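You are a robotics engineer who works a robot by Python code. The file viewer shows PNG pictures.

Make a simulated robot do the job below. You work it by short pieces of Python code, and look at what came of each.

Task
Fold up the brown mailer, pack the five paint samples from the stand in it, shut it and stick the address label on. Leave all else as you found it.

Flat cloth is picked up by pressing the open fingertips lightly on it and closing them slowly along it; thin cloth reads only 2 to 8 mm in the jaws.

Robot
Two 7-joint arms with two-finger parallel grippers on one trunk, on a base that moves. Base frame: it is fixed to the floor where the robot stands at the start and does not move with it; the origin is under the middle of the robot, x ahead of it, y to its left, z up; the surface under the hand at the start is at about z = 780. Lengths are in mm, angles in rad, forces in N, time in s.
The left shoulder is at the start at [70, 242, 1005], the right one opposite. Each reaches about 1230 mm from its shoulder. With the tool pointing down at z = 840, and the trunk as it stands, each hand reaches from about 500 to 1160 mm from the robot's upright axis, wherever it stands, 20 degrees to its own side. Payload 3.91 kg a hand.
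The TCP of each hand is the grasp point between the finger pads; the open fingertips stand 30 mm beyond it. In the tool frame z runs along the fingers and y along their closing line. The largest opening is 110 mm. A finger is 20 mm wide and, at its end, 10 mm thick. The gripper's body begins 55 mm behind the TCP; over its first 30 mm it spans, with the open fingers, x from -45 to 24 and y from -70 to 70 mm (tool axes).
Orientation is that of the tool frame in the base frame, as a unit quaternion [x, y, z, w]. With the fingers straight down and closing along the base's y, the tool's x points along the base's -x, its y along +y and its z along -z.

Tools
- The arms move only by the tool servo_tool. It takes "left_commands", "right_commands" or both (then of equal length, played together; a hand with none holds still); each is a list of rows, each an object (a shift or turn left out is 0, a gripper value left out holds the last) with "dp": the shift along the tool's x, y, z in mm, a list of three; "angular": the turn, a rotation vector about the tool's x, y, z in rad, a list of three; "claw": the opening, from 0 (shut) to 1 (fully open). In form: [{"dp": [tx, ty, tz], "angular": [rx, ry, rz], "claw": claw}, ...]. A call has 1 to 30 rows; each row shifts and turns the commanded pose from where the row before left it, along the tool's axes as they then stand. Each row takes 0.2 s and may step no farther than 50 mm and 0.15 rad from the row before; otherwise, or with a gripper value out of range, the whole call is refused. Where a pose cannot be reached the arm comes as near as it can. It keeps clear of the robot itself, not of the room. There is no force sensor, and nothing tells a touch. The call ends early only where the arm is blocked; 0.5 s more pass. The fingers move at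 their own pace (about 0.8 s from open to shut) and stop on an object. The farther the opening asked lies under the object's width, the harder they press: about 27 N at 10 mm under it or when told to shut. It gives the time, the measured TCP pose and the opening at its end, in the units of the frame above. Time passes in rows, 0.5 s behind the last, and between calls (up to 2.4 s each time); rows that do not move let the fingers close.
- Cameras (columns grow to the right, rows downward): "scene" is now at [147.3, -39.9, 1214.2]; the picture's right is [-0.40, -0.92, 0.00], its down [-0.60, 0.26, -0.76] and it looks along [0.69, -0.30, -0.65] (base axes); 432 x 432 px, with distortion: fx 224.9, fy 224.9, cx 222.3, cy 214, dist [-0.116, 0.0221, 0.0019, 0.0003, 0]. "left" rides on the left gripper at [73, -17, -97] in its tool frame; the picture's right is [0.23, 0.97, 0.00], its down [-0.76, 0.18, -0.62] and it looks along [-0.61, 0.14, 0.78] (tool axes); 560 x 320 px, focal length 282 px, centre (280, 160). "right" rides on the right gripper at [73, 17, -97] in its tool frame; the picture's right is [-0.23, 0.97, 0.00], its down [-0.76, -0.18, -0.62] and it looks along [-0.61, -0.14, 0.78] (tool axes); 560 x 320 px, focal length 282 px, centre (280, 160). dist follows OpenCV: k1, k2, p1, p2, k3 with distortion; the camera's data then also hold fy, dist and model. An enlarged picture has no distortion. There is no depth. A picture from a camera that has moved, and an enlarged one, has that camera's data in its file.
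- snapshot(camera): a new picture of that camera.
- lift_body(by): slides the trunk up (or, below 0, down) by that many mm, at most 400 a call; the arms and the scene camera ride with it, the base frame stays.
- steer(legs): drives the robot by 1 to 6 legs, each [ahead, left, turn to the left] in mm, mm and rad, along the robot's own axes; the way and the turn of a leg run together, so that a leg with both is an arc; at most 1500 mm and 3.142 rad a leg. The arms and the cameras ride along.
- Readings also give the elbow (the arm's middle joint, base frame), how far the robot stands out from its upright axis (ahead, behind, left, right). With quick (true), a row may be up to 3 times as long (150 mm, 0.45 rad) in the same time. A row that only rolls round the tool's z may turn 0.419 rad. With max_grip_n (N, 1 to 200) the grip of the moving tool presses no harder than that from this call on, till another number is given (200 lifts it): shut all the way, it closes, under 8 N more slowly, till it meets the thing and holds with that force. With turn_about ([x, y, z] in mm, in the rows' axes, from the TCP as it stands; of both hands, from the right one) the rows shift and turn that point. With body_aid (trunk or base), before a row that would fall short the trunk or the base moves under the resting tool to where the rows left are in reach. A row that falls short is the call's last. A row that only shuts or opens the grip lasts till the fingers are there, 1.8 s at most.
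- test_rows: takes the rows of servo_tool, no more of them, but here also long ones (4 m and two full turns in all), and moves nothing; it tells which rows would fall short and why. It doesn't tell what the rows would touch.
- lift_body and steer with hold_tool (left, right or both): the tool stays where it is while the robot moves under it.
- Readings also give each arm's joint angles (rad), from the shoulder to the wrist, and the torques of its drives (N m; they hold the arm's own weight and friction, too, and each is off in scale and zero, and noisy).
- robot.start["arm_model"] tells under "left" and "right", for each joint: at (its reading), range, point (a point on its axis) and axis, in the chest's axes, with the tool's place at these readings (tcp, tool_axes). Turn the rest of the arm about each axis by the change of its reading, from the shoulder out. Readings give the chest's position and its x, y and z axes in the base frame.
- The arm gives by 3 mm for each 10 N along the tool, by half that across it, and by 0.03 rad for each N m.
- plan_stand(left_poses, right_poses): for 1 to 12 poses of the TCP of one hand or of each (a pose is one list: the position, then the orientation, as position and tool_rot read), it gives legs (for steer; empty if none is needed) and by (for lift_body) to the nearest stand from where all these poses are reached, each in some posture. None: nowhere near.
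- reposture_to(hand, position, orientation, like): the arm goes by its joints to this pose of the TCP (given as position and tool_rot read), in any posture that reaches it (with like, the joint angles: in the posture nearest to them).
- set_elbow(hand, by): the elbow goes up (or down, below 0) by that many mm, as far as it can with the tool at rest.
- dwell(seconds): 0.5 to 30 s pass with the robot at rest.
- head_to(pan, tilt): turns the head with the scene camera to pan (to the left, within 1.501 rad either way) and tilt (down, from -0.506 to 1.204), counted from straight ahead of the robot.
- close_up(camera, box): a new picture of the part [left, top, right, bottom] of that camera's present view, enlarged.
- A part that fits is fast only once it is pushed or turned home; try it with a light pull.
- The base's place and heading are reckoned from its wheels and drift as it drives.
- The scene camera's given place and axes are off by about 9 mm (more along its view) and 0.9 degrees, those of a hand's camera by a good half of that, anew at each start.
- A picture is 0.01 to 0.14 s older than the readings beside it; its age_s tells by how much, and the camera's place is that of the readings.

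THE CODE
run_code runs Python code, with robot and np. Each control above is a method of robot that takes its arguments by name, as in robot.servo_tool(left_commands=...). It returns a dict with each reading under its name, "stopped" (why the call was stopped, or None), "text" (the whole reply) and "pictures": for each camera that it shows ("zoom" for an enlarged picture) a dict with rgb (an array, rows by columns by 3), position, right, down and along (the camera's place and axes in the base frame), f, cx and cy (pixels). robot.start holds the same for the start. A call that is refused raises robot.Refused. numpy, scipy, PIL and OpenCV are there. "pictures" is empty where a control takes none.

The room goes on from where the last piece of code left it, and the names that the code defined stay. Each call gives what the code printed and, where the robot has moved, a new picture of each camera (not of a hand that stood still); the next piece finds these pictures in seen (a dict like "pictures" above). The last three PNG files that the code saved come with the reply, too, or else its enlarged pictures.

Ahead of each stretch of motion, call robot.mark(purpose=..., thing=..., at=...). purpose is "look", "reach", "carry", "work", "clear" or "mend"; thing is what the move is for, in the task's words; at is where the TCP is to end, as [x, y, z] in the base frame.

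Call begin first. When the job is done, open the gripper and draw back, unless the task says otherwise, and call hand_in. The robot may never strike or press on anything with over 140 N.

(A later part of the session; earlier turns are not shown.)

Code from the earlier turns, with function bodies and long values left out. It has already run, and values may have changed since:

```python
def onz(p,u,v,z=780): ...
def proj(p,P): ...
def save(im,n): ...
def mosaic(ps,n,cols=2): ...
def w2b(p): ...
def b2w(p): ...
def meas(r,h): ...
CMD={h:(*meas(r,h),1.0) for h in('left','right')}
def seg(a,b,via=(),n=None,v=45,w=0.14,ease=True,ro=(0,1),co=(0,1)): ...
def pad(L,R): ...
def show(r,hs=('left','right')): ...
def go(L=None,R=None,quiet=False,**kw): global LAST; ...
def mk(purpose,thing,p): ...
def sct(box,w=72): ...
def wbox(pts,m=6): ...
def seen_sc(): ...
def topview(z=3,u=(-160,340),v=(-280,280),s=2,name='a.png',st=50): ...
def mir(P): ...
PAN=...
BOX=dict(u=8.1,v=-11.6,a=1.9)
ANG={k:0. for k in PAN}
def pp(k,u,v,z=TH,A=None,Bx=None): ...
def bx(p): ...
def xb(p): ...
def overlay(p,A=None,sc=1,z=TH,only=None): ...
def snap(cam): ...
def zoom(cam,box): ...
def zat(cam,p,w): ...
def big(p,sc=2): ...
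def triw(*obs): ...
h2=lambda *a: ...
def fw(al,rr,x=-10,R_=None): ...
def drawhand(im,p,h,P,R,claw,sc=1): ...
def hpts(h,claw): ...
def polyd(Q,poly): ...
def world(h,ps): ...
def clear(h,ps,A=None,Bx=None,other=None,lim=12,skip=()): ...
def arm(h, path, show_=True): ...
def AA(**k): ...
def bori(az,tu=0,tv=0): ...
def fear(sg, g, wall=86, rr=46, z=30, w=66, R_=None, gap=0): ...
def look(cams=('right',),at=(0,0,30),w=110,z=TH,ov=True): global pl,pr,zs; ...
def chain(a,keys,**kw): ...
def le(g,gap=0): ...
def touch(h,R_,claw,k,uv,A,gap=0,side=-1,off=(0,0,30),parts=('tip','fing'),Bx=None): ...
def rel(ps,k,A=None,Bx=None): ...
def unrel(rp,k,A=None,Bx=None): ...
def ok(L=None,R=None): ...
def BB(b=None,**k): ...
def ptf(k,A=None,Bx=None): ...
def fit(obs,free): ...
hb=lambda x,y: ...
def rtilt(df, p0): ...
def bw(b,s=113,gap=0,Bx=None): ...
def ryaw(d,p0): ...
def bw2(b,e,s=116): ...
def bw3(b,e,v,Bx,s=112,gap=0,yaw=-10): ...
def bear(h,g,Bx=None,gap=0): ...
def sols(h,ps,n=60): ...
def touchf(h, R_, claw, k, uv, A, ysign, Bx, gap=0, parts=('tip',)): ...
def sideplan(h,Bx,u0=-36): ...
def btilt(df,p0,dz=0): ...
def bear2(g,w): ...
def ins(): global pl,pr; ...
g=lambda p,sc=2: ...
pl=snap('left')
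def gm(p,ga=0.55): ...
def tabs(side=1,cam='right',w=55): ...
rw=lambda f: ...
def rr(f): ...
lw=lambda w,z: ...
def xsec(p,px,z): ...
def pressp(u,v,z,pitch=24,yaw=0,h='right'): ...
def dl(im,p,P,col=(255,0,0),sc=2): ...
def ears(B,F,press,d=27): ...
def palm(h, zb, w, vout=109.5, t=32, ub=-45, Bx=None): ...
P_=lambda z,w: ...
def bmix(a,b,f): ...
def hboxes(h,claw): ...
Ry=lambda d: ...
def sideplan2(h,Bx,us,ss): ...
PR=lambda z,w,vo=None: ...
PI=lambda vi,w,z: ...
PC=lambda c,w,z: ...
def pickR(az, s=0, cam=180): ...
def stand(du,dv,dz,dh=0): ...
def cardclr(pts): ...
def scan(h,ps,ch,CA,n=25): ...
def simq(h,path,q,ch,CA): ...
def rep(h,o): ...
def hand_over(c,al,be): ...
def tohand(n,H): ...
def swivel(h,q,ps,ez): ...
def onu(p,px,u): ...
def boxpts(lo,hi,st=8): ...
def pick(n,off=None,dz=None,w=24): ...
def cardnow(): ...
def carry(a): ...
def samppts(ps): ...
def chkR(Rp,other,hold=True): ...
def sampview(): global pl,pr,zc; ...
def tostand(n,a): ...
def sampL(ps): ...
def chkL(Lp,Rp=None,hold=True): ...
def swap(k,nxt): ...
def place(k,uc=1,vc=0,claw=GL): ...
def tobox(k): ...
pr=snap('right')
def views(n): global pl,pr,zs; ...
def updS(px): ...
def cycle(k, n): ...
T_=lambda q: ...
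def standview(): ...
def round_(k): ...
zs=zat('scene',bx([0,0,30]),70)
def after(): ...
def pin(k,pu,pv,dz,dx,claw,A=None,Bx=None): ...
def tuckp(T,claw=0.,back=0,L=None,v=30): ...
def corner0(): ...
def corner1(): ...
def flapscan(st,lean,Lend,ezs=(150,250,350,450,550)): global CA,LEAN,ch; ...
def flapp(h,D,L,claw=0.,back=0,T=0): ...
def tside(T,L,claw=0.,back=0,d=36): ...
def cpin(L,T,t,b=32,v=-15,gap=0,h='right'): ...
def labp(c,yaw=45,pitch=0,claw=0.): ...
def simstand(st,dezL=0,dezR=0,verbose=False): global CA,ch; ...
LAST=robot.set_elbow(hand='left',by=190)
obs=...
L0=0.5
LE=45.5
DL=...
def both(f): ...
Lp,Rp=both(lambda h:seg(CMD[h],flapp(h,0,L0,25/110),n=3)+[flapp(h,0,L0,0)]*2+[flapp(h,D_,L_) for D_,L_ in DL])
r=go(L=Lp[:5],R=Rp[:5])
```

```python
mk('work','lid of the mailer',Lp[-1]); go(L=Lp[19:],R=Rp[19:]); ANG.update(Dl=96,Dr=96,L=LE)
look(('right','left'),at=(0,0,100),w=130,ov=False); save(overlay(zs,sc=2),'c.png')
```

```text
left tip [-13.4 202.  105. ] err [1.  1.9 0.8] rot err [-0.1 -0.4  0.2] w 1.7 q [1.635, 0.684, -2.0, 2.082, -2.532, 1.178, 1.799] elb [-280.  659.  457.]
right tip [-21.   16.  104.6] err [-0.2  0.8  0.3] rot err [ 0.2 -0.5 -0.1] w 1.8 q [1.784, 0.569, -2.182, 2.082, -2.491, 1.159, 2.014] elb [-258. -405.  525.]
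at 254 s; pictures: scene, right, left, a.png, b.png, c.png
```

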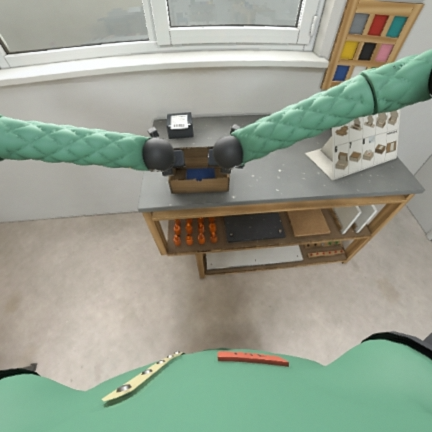

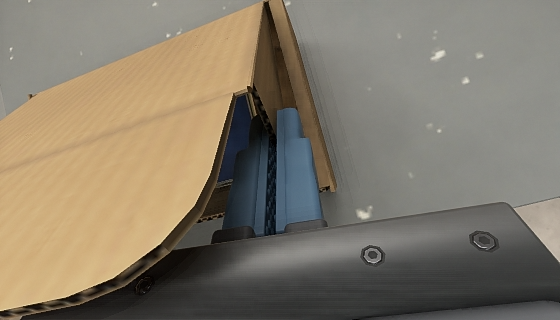

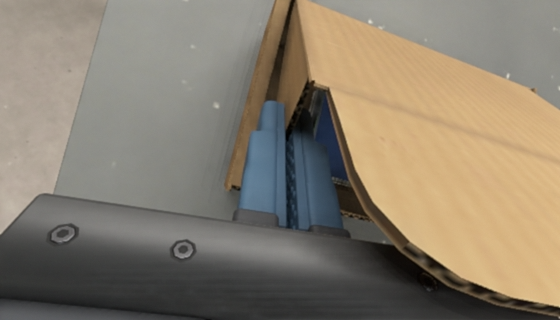

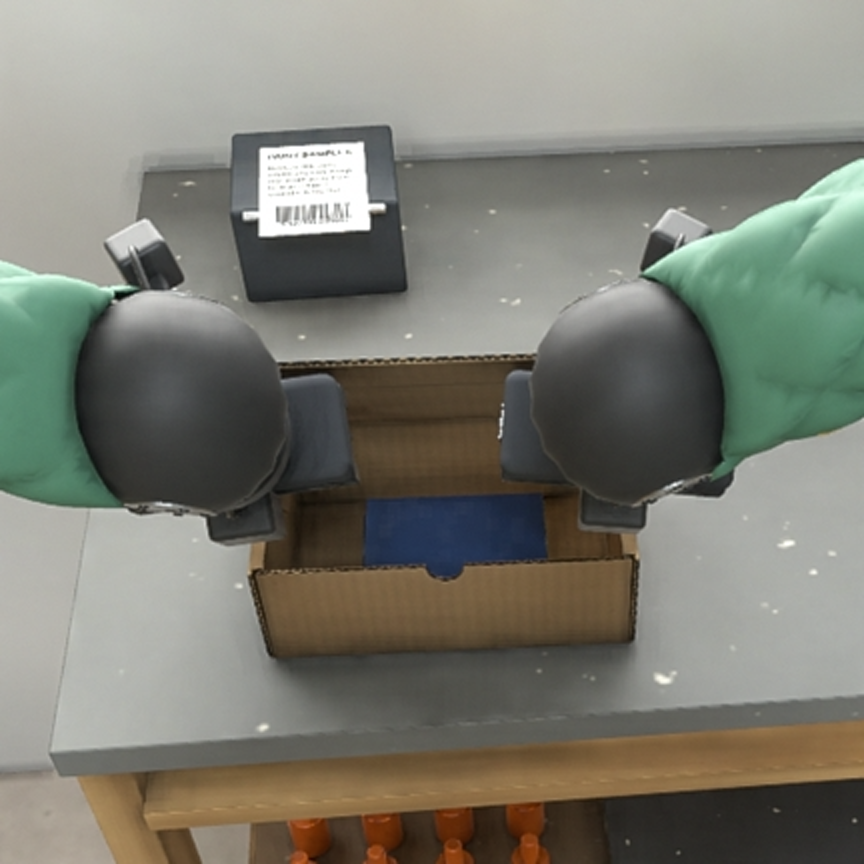

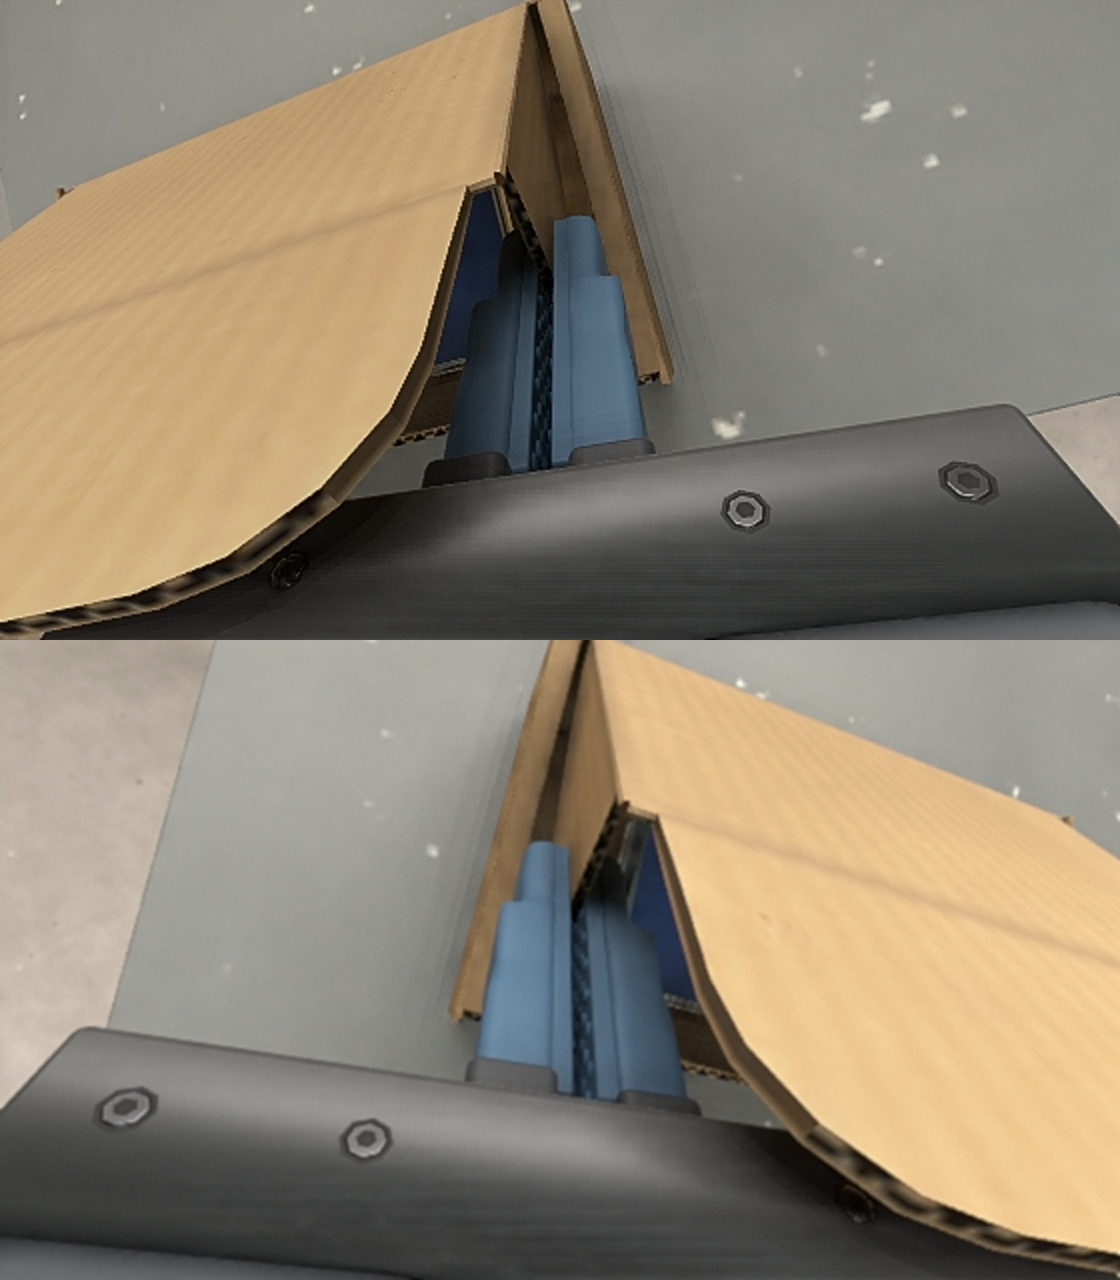

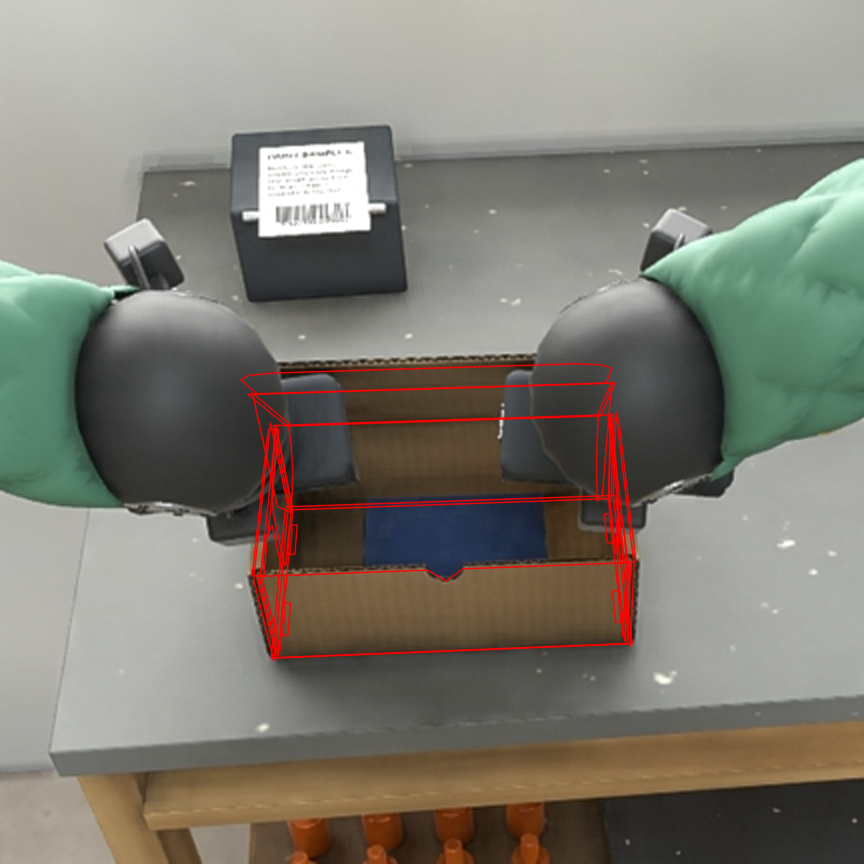

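```python
zl=zat('scene',[340,185,74],34); save(big(zl),'a.png')
ANG.update(Dl=88,L=44)
l0=CMD['left']; lo_=(l0[0],l0[1],20/110); lb=(l0[0]-l0[1][:,2]*30+bx([0,5,0])-bx([0,0,0]),l0[1],22/110)
TS0=tside(0,44,26/110,back=34)
Lp=[lo_,lo_,lb]+seg(lb,TS0,via=[lb[0]+[-15,75,10],TS0[0]+[-5,45,5]],v=40,w=0.147,ro=(0.15,1),ease=False)
for ps in Lp: print(xb(ps[0]+ps[1][:,2]*30).round(),clear('left',ps,ANG,BOX,other=CMD['right']))
arm('left',Lp); print(ok(Lp,None))
```

```text
[-25.  93. 104.] {'Dl': ('tip', 1.0)}
[-25.  93. 104.] {'Dl': ('tip', 1.0)}
[-45.  98. 126.] {'Dl': ('tip', 10.9)}
[-46. 104. 127.] {'Dl': ('tip', 7.8)}
[-48. 111. 129.] {'Dl': ('tip', 8.6)}
[-49. 116. 129.] {'Dl': ('tip', 10.4)}
[-52. 120. 130.] {}
[-54. 123. 131.] {}
[-57. 127. 133.] {}
[-58. 130. 136.] {}
[-59. 133. 140.] {}
[-60. 136. 145.] {}
[-59. 138. 152.] {}
[-57. 139. 159.] {}
[-54. 137. 166.] {}
[-51. 132. 173.] {}
[-48. 125. 179.] {}
[-46. 118. 183.] {}
[-45. 111. 187.] {}
[-44. 104. 190.] {}
left q [ 1.    0.91 -1.27  1.7  -0.26  0.85  0.68] elbow [-406.  750.  258.] card clearance 609 ik err 0.0
20 rows: every row is in reach
True
at 254 s; pictures: scene, a.png
```

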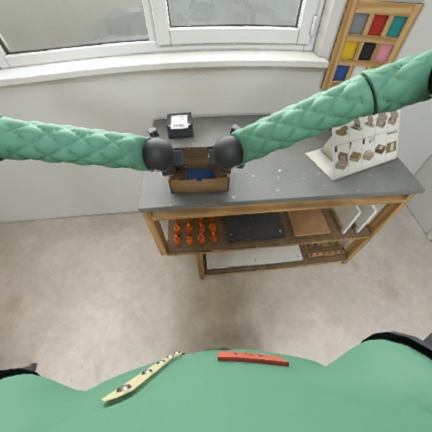

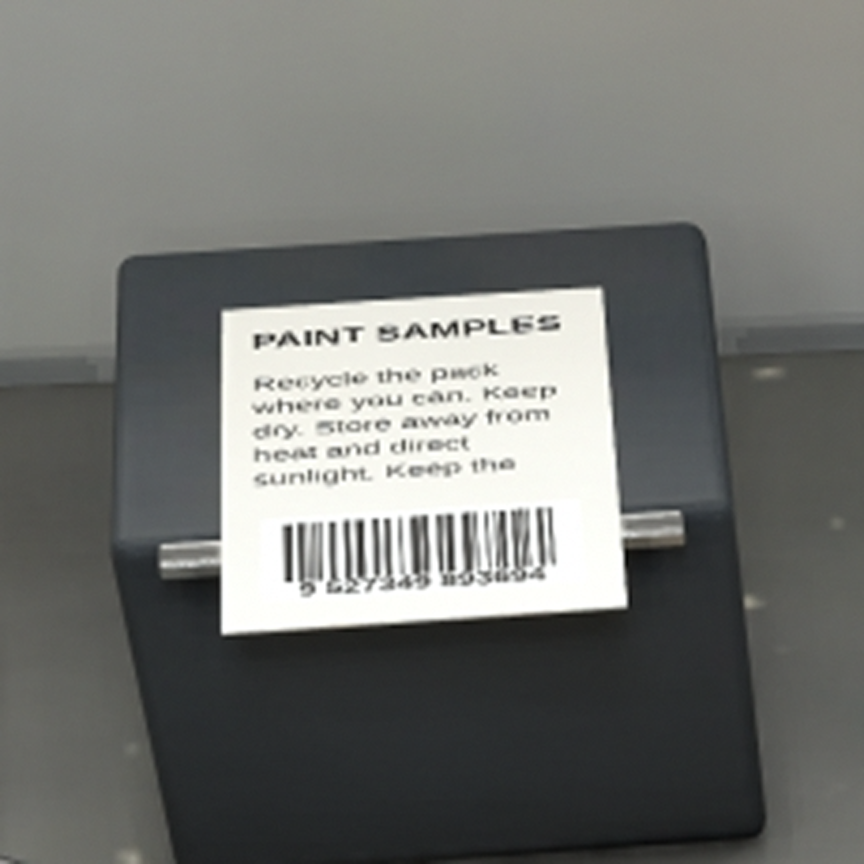

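```python
mk('reach','tuck flap of the mailer',TS0); go(L=Lp)
look(('right','left'),at=(0,0,100),w=130,ov=True); save(big({'rgb':gm(pl,0.8)}),'c.png')
```

```text
left tip [-33.2 214.1 190.4] err [-0.   1.8  0.4] rot err [-0.  -0.3  0. ] w 25.9 q [1.061, 0.929, -1.344, 1.726, -0.201, 0.826, 0.63] elb [-408.  756.  279.]
right tip [-21.   17.3 104.9] err [0.1 2.1 0.9] rot err [-0.1  0.3 -0.1] w 1.8 q [1.794, 0.565, -2.187, 2.079, -2.471, 1.15, 2.007] elb [-256. -404.  528.]
at 259 s; pictures: scene, left, a.png, b.png, c.png
```

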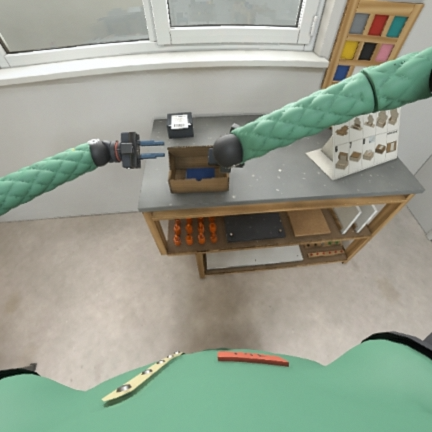

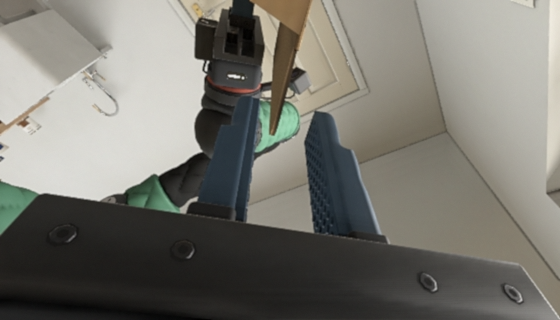

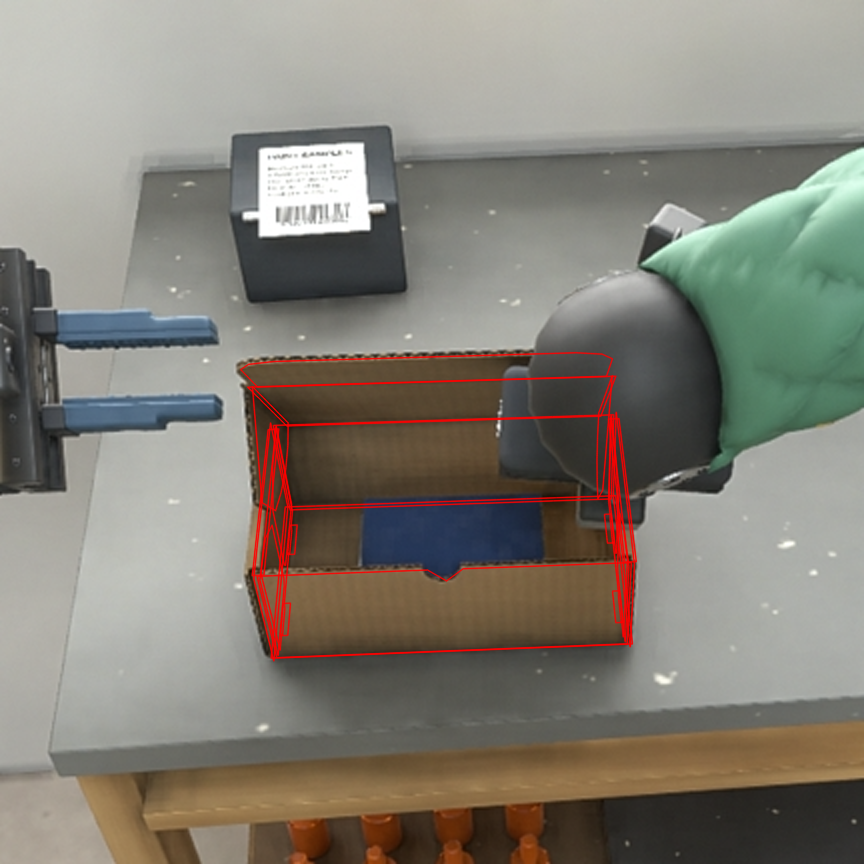

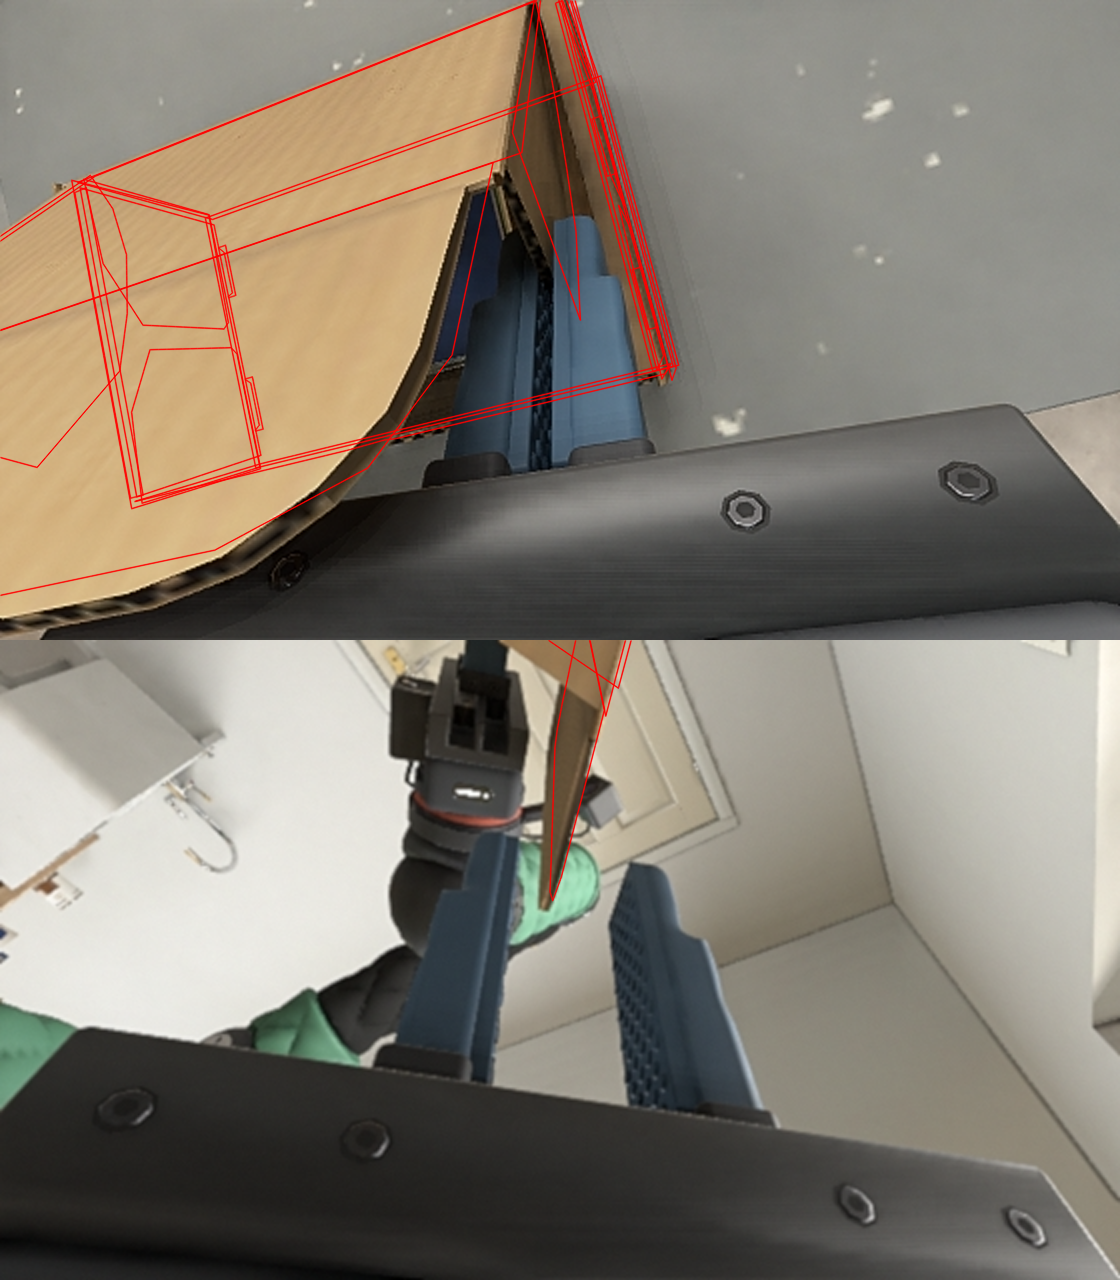

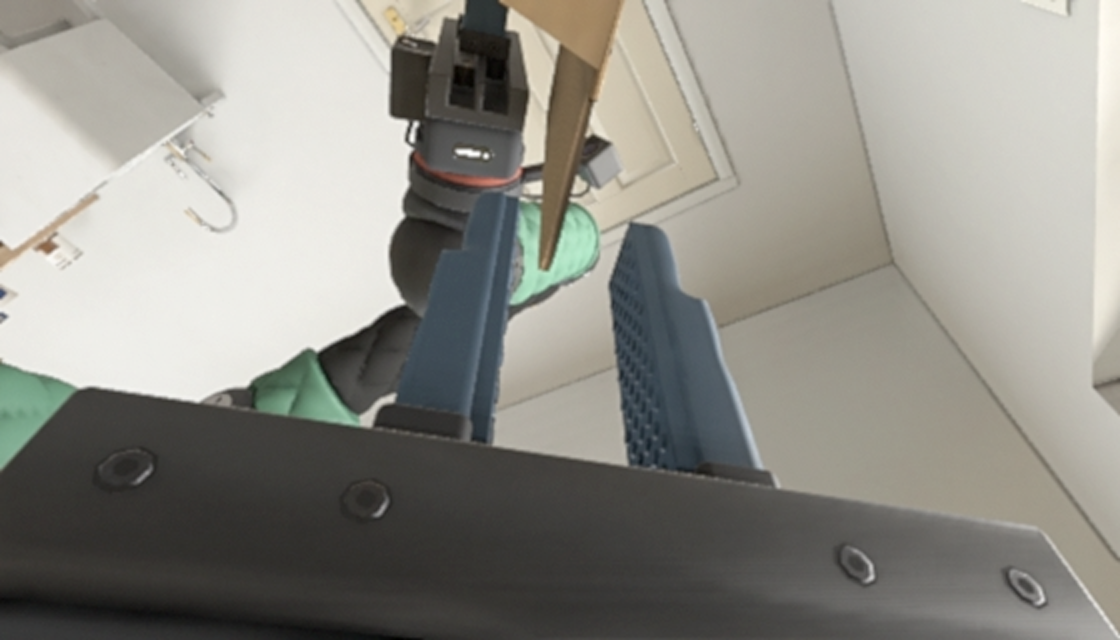

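```python
BOX.update(v=108.0)
def tside(T,L,claw=0.,back=0,d=37): return pin('T',262+d,73+back,(0,-1),(-1,0),claw,AA(T=T,L=L))
ev=bx([0,1,0])-bx([0,0,0])
Lp1=seg(CMD['left'],tside(0,44.3,26/110),n=2,ease=False)+[tside(0,44.3,0)]*3
r0=CMD['right']; ro_=(r0[0],r0[1],20/110); rb=(r0[0]-r0[1][:,2]*30-ev*5,r0[1],22/110); rc=(rb[0]-ev*68+[-5,0,8],r0[1],24/110)
TF=83; LF=51
CP0=cpin(LF,TF,-3,gap=0); CPh=(CP0[0]+[0,0,22],CP0[1],CP0[2]+4/110)
Rp2=[ro_,ro_,rb]+seg(rb,rc,n=2,ease=False)+seg(rc,CPh,via=[rc[0]+[-10,-40,70],CPh[0]+[0,-50,70]],v=45,w=0.147,ro=(0.05,0.9),co=(0.3,0.9))
TL=[(0,44.3)]*6+[(t,44.3+(LF-44.3)*t/TF) for t in(3,10,18,26,34,42,50,58,66,73,79,TF)]
Lp2=[tside(*x) for x in TL]; Lq,Rq=pad(Lp2,Rp2); print(len(Lp2),len(Rp2),CP0[2]*110)
for i,(a,b) in enumerate(zip(Lq,Rq)):
    T_,L_=TL[min(i,len(TL)-1)]; A=AA(T=T_,L=L_,Dl=88,Dr=88)
    print(T_,clear('left',(a[0],a[1],2/110),A,BOX,skip=('T',)),clear('right',b,A,BOX,other=a))
arm('left',Lp1+Lp2); arm('right',Rp2)
```

```text
18 22 48.60000000000004
0 {} {'T': ('body', 11.2), 'Dr': ('tip', 2.2)}
0 {} {'T': ('body', 11.2), 'Dr': ('tip', 2.2)}
0 {} {'Dr': ('tip', 9.8)}
0 {} {}
0 {} {}
0 {} {}
3 {} {}
10 {} {}
18 {} {}
26 {} {}
34 {} {}
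42 {} {}
50 {} {}
58 {} {}
66 {'Dl': ('fing', 11.8)} {}
73 {'Dl': ('fing', 8.4)} {}
79 {'Dl': ('fing', 5.7)} {}
83 {'Dl': ('fing', 4.4)} {}
83 {'Dl': ('fing', 4.4)} {}
83 {'Dl': ('fing', 4.4)} {}
83 {'Dl': ('fing', 4.4)} {}
83 {'Dl': ('fing', 4.4)} {}
left q [ 0.73  0.79 -0.99  1.68 -0.55  0.88 -0.76] elbow [-435.  710.  154.] card clearance 764 ik err 0.0
right q [ 1.89  0.38 -2.14  1.69 -1.24  1.13 -0.4 ] elbow [-224. -306.  587.] card clearance 333 ik err 0.0
at 259 s; pictures: none, as the robot has not moved
```

```python
mk('reach','tuck flap of the mailer',Lp1[-1])
if ok(Lp1+Lp2,[CMD['right']]*5+Rp2):
    r=go(L=Lp1)
    if not r['stopped'] and 1<r['left_width']<4.5:
        mk('work','tuck flap of the mailer',Lp2[-1]); go(L=Lp2,R=Rp2); ANG.update(T=TF,L=LF,Dl=88,Dr=88)
look(('right','left'),at=(0,0,100),w=130,ov=True); save(big(zs),'c.png')
```

```text
27 rows: every row is in reach
left tip [-36.6 182.6 189.7] err [-1.   0.  -0.4] rot err [ 0.   0.1 -0.1] w 1.7 q [1.065, 0.894, -1.349, 1.738, -0.215, 0.782, 0.641] elb [-397.  743.  272.]
right tip [-21.1  17.3 105. ] err [0.  2.1 1. ] rot err [-0.1  0.3 -0.1] w 1.8 q [1.794, 0.565, -2.187, 2.079, -2.471, 1.15, 2.007] elb [-256. -404.  528.]
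left tip [-48.1 183.7 126.2] err [-0.1  0.8 -0.9] rot err [-0.   0.1 -0.2] w 1.7 q [0.717, 0.798, -0.969, 1.7, -0.56, 0.883, -0.752] elb [-444.  710.  157.]
right tip [-20.1  95.  154.8] err [1.6 1.  0.1] rot err [ 0.   0.1 -0. ] w 52.8 q [1.862, 0.4, -2.075, 1.705, -1.29, 1.173, -0.367] elb [-227. -323.  575.]
at 267 s; pictures: scene, right, left, a.png, b.png, c.png
```

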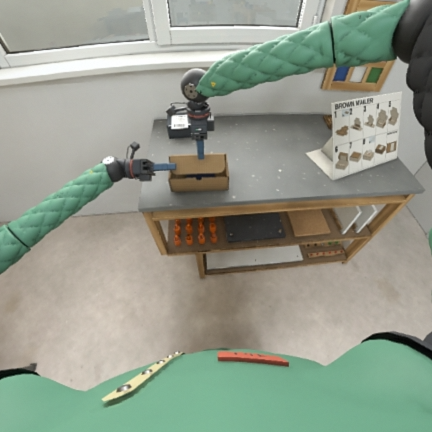

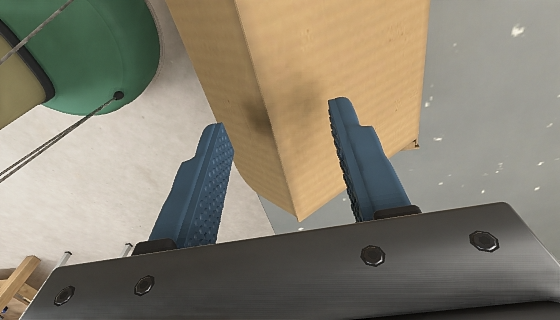

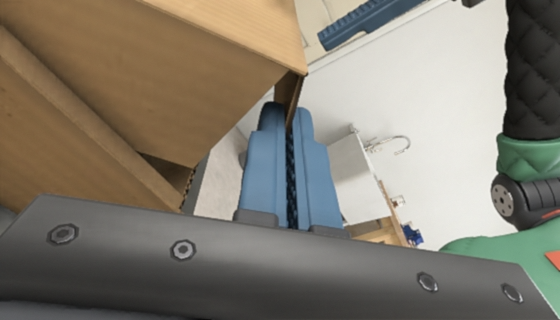

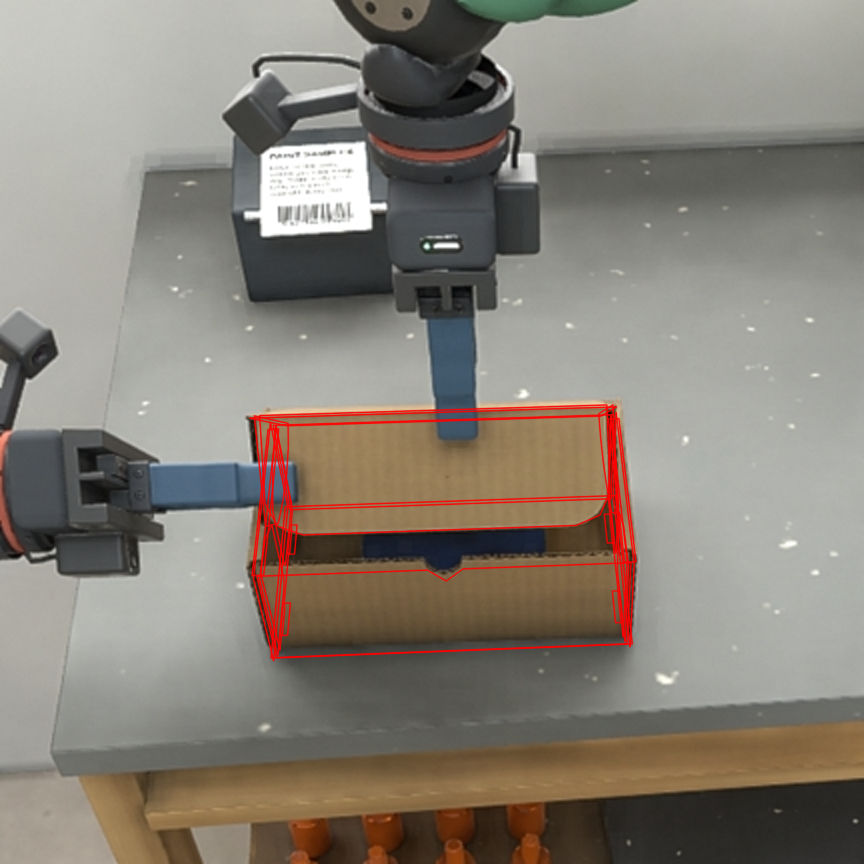

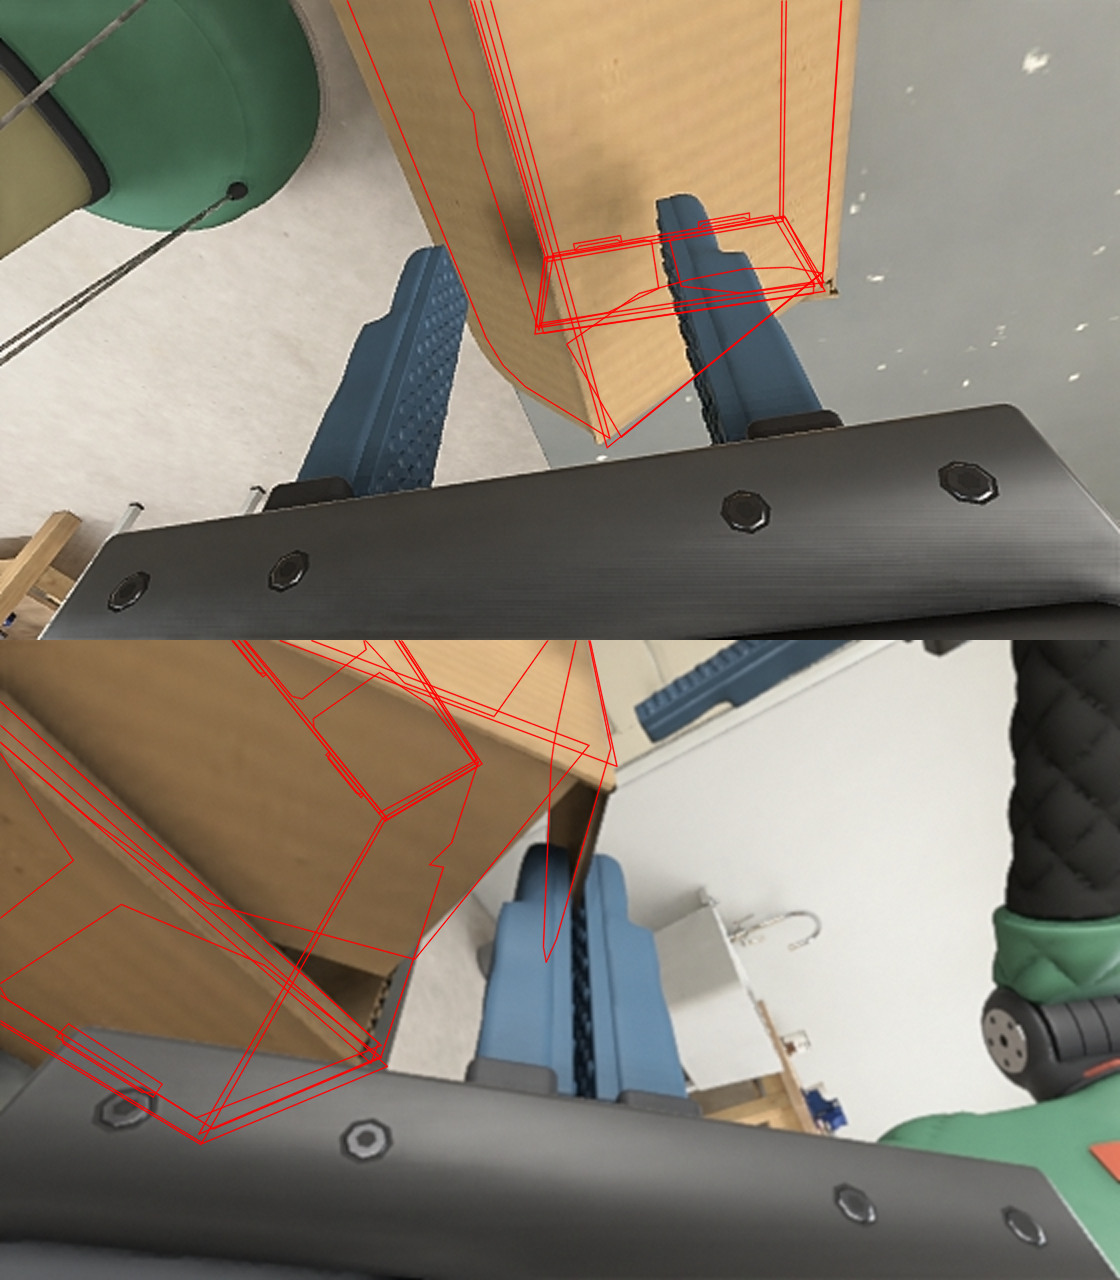

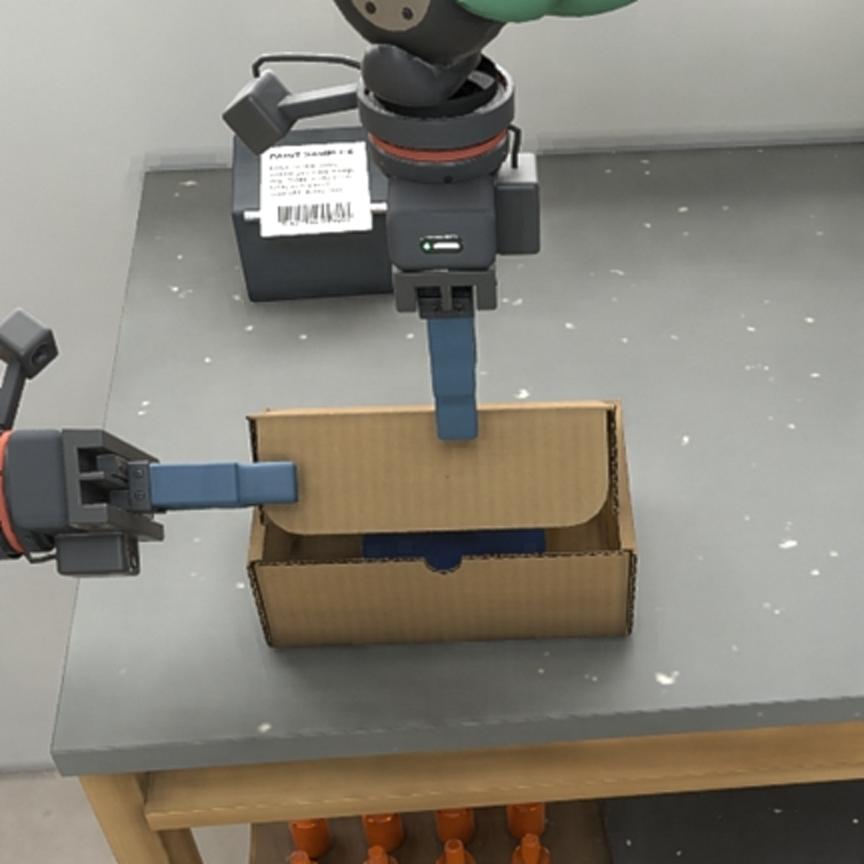

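```python
for k in ['F','B','L','T','Dl']: print(k,PAN[k])
look(('right','left'),at=(0,0,60),w=170)
print(CMD)
show(LAST)
```

```text
F ('base', ((-66.5, 0), (0, 1)), [(-66.5, 105), (-134, 105), (-134, 10), (-125, 0), (-134, -10), (-134, -105), (-66.5, -105)])
B ('base', ((66, 0), (0, -1)), [(66, 105), (133, 105), (133, -105), (66, -105)])
L ('B', ((133, 0), (0, -1)), [(133, 97), (262, 97), (262, -97), (133, -97)])
T ('L', ((262, 0), (0, -1)), [(262, 92), (308, 92), (320, 86), (325, 73), (325, -73), (320, -86), (308, -92), (262, -92)])
Dl ('L', ((0, 97), (1, 0)), [(136, 97), (139, 111), (150, 127), (170, 143), (191, 155.5), (236, 155.5), (256, 97)])
{'left': (array([-46.92, 212.95, 127.09]), array([[ 0.74, -0.68, -0.03],
       [-0.03,  0.02, -1.  ],
       [ 0.68,  0.74,  0.  ]]), 0.0), 'right': (array([-20.01,  93.93, 184.68]), array([[ 0.03,  1.  , -0.05],
       [ 1.  , -0.03,  0.  ],
       [-0.  , -0.05, -1.  ]]), np.float64(0.4781818181818185))}
left tip [-48.1 183.7 126.2] err [-0.1  0.8 -0.9] rot err [-0.   0.1 -0.2] w 1.7 q [0.717, 0.798, -0.969, 1.7, -0.56, 0.883, -0.752] elb [-444.  710.  157.]
right tip [-20.1  95.  154.8] err [1.6 1.  0.1] rot err [ 0.   0.1 -0. ] w 52.8 q [1.862, 0.4, -2.075, 1.705, -1.29, 1.173, -0.367] elb [-227. -323.  575.]
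at 267 s; pictures: a.png, b.png
```

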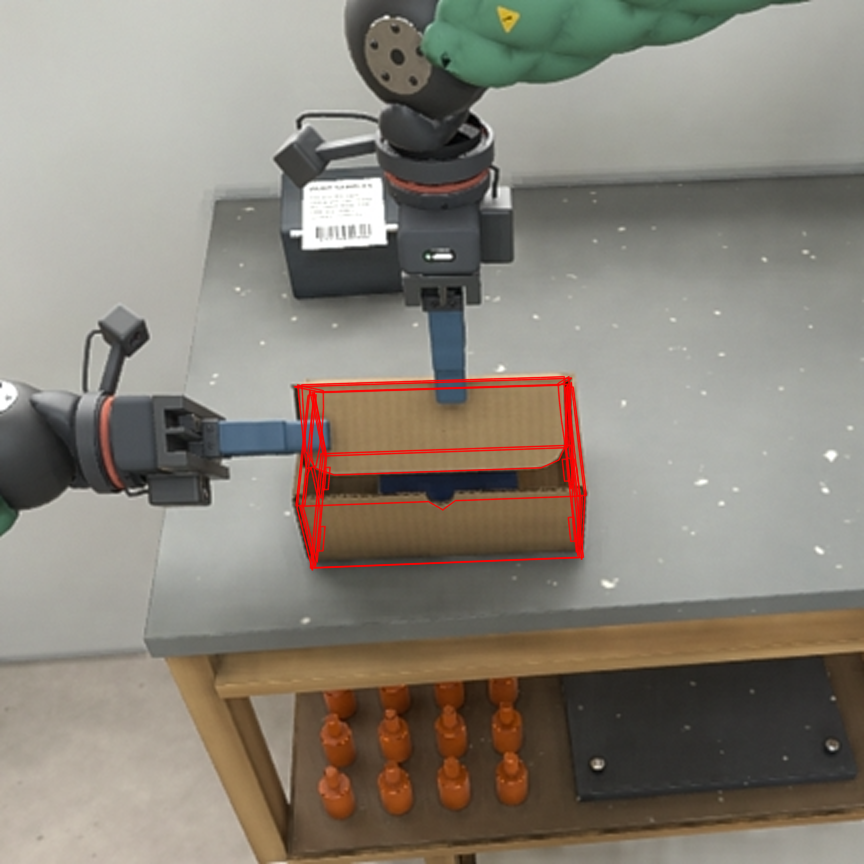

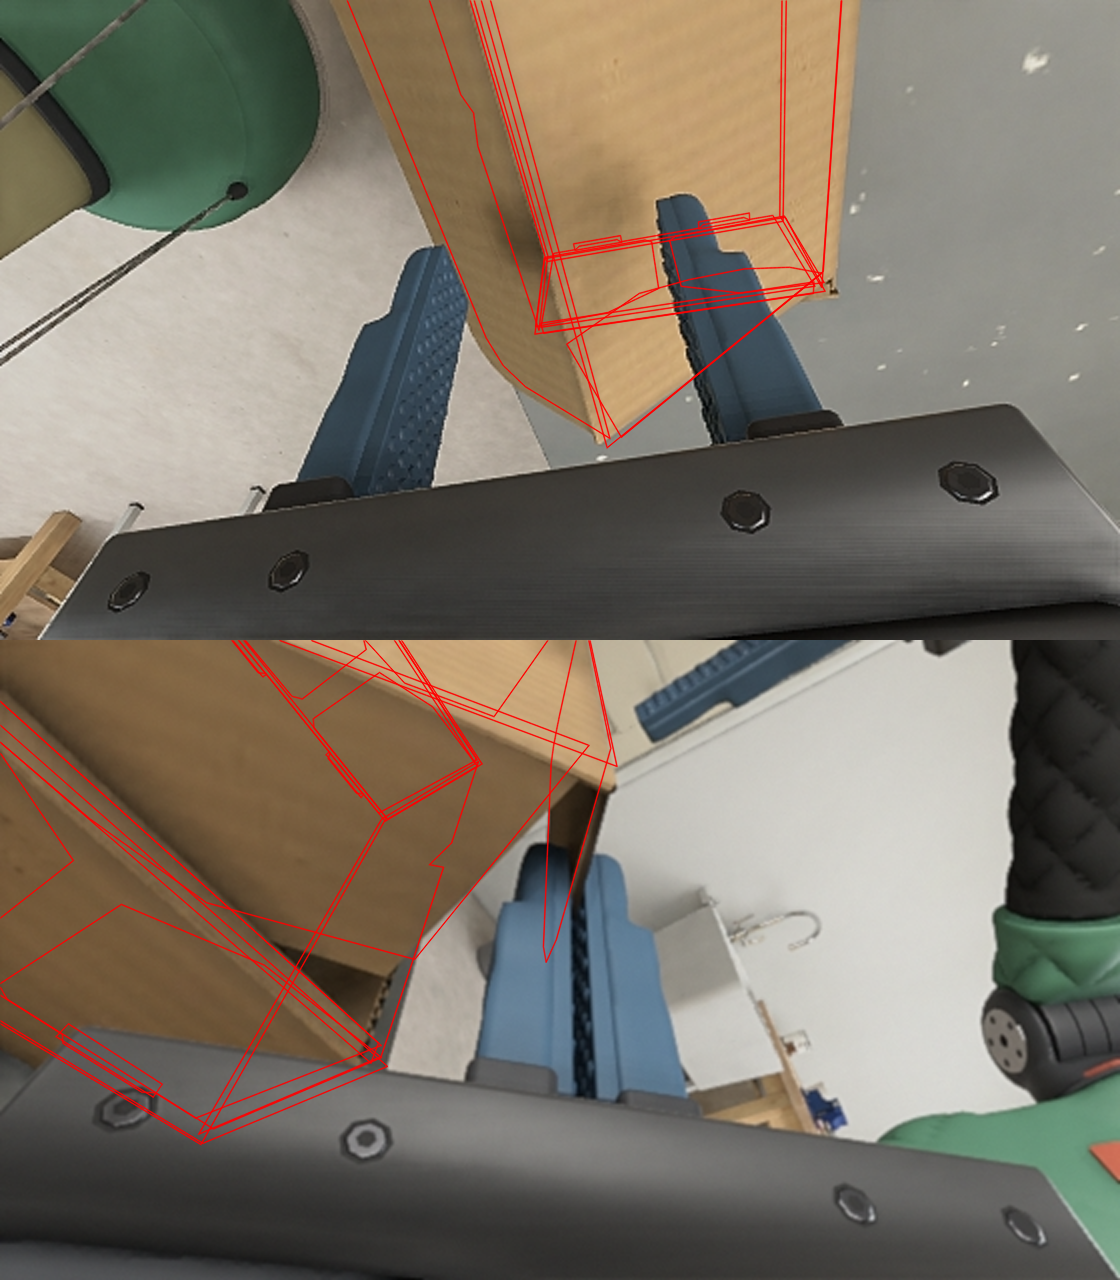

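```python
zs=zat('scene',bx((0,0,70)),75); save(big(zs),'a.png'); print(zs['f'],zs['rgb'].shape)
mosaic([big(pr),gm(pl,0.7)],'b.png',1)
```

```text
1255.9 (432, 432, 3)
Traceback (most recent call last):
  File "code168", line 2, in <module>
    mosaic([big(pr),gm(pl,0.7)],'b.png',1)
    ~~~~~~^^^^^^^^^^^^^^^^^^^^^^^^^^^^^^^^
  File "code5", line 5, in mosaic
    save(np.vstack([np.hstack(ims[i:i+cols]) for i in range(0,len(ims),cols)]),n)
         ~~~~~~~~~^^^^^^^^^^^^^^^^^^^^^^^^^^^^^^^^^^^^^^^^^^^^^^^^^^^^^^^^^^^^
ValueError: all the input array dimensions except for the concatenation axis must match exactly, but along dimension 1, the array at index 0 has size 1120 and the array at index 1 has size 560
at 267 s; pictures: a.png
```

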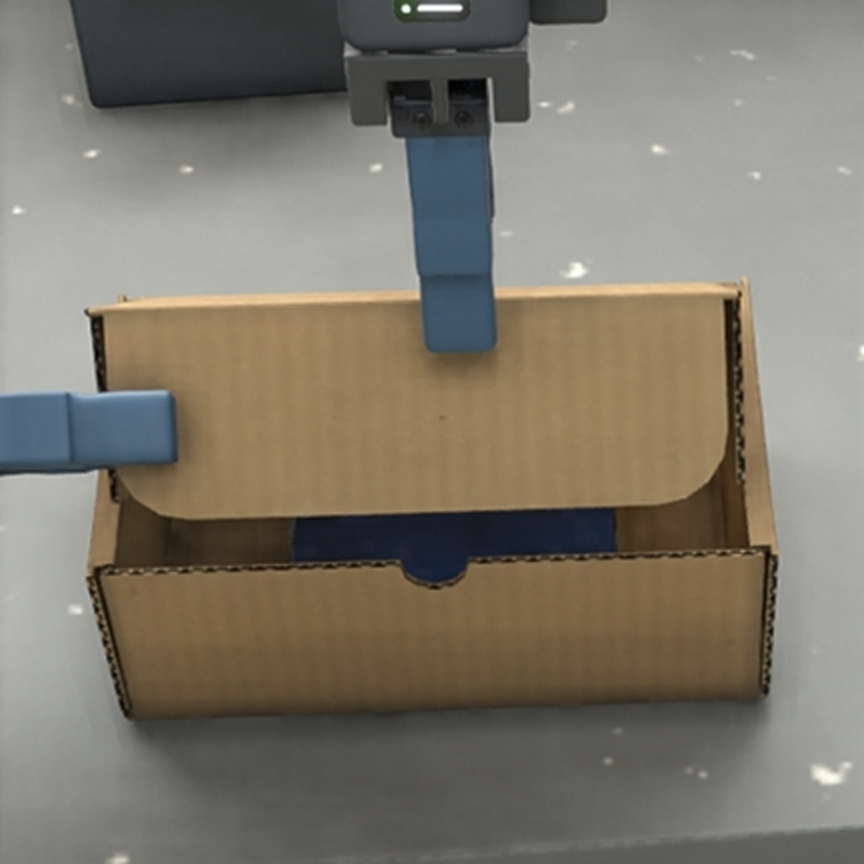

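```python
obs=[(zs,'F',(-134,105,0),h2(104,573)),(zs,'F',(-134,-105,0),h2(765,553)),(zs,'F',(-66.5,105,0),h2(133,717)),(zs,'F',(-66.5,-105,0),h2(762,697)),
(zs,'L',(262,97,0),h2(88,311)),(zs,'L',(262,-97,0),h2(740,290)),(zs,'T',(325,73,0),h2(172,518)),(zs,'T',(325,-73,0),h2(668,502))]
fit(obs,['u','v','a','L','T'])
print(pp('T',262+37,73,1.5), pp('L',262,0,0), pp('T',325,0,0))
save(overlay(zs,sc=2,z=0),'a.png'); mosaic([overlay(pr,sc=2,z=0),overlay(pl,sc=2,z=0)],'b.png',1)
```

```text
{'u': 17.9, 'v': 108.5, 'a': -2.3, 'L': 55.0, 'T': 67.7} res [-0.3  0.5 -1.1  0.2  1.7  0.6 -2.4  0.1  1.7 -0.1 -1.2  1.   2.  -0.7 -0.4 -0.4]
[-46.64 184.2  125.9 ] [-17.2  109.95 146.28] [-72.6  112.2  113.71]
at 267 s; pictures: a.png, b.png
```

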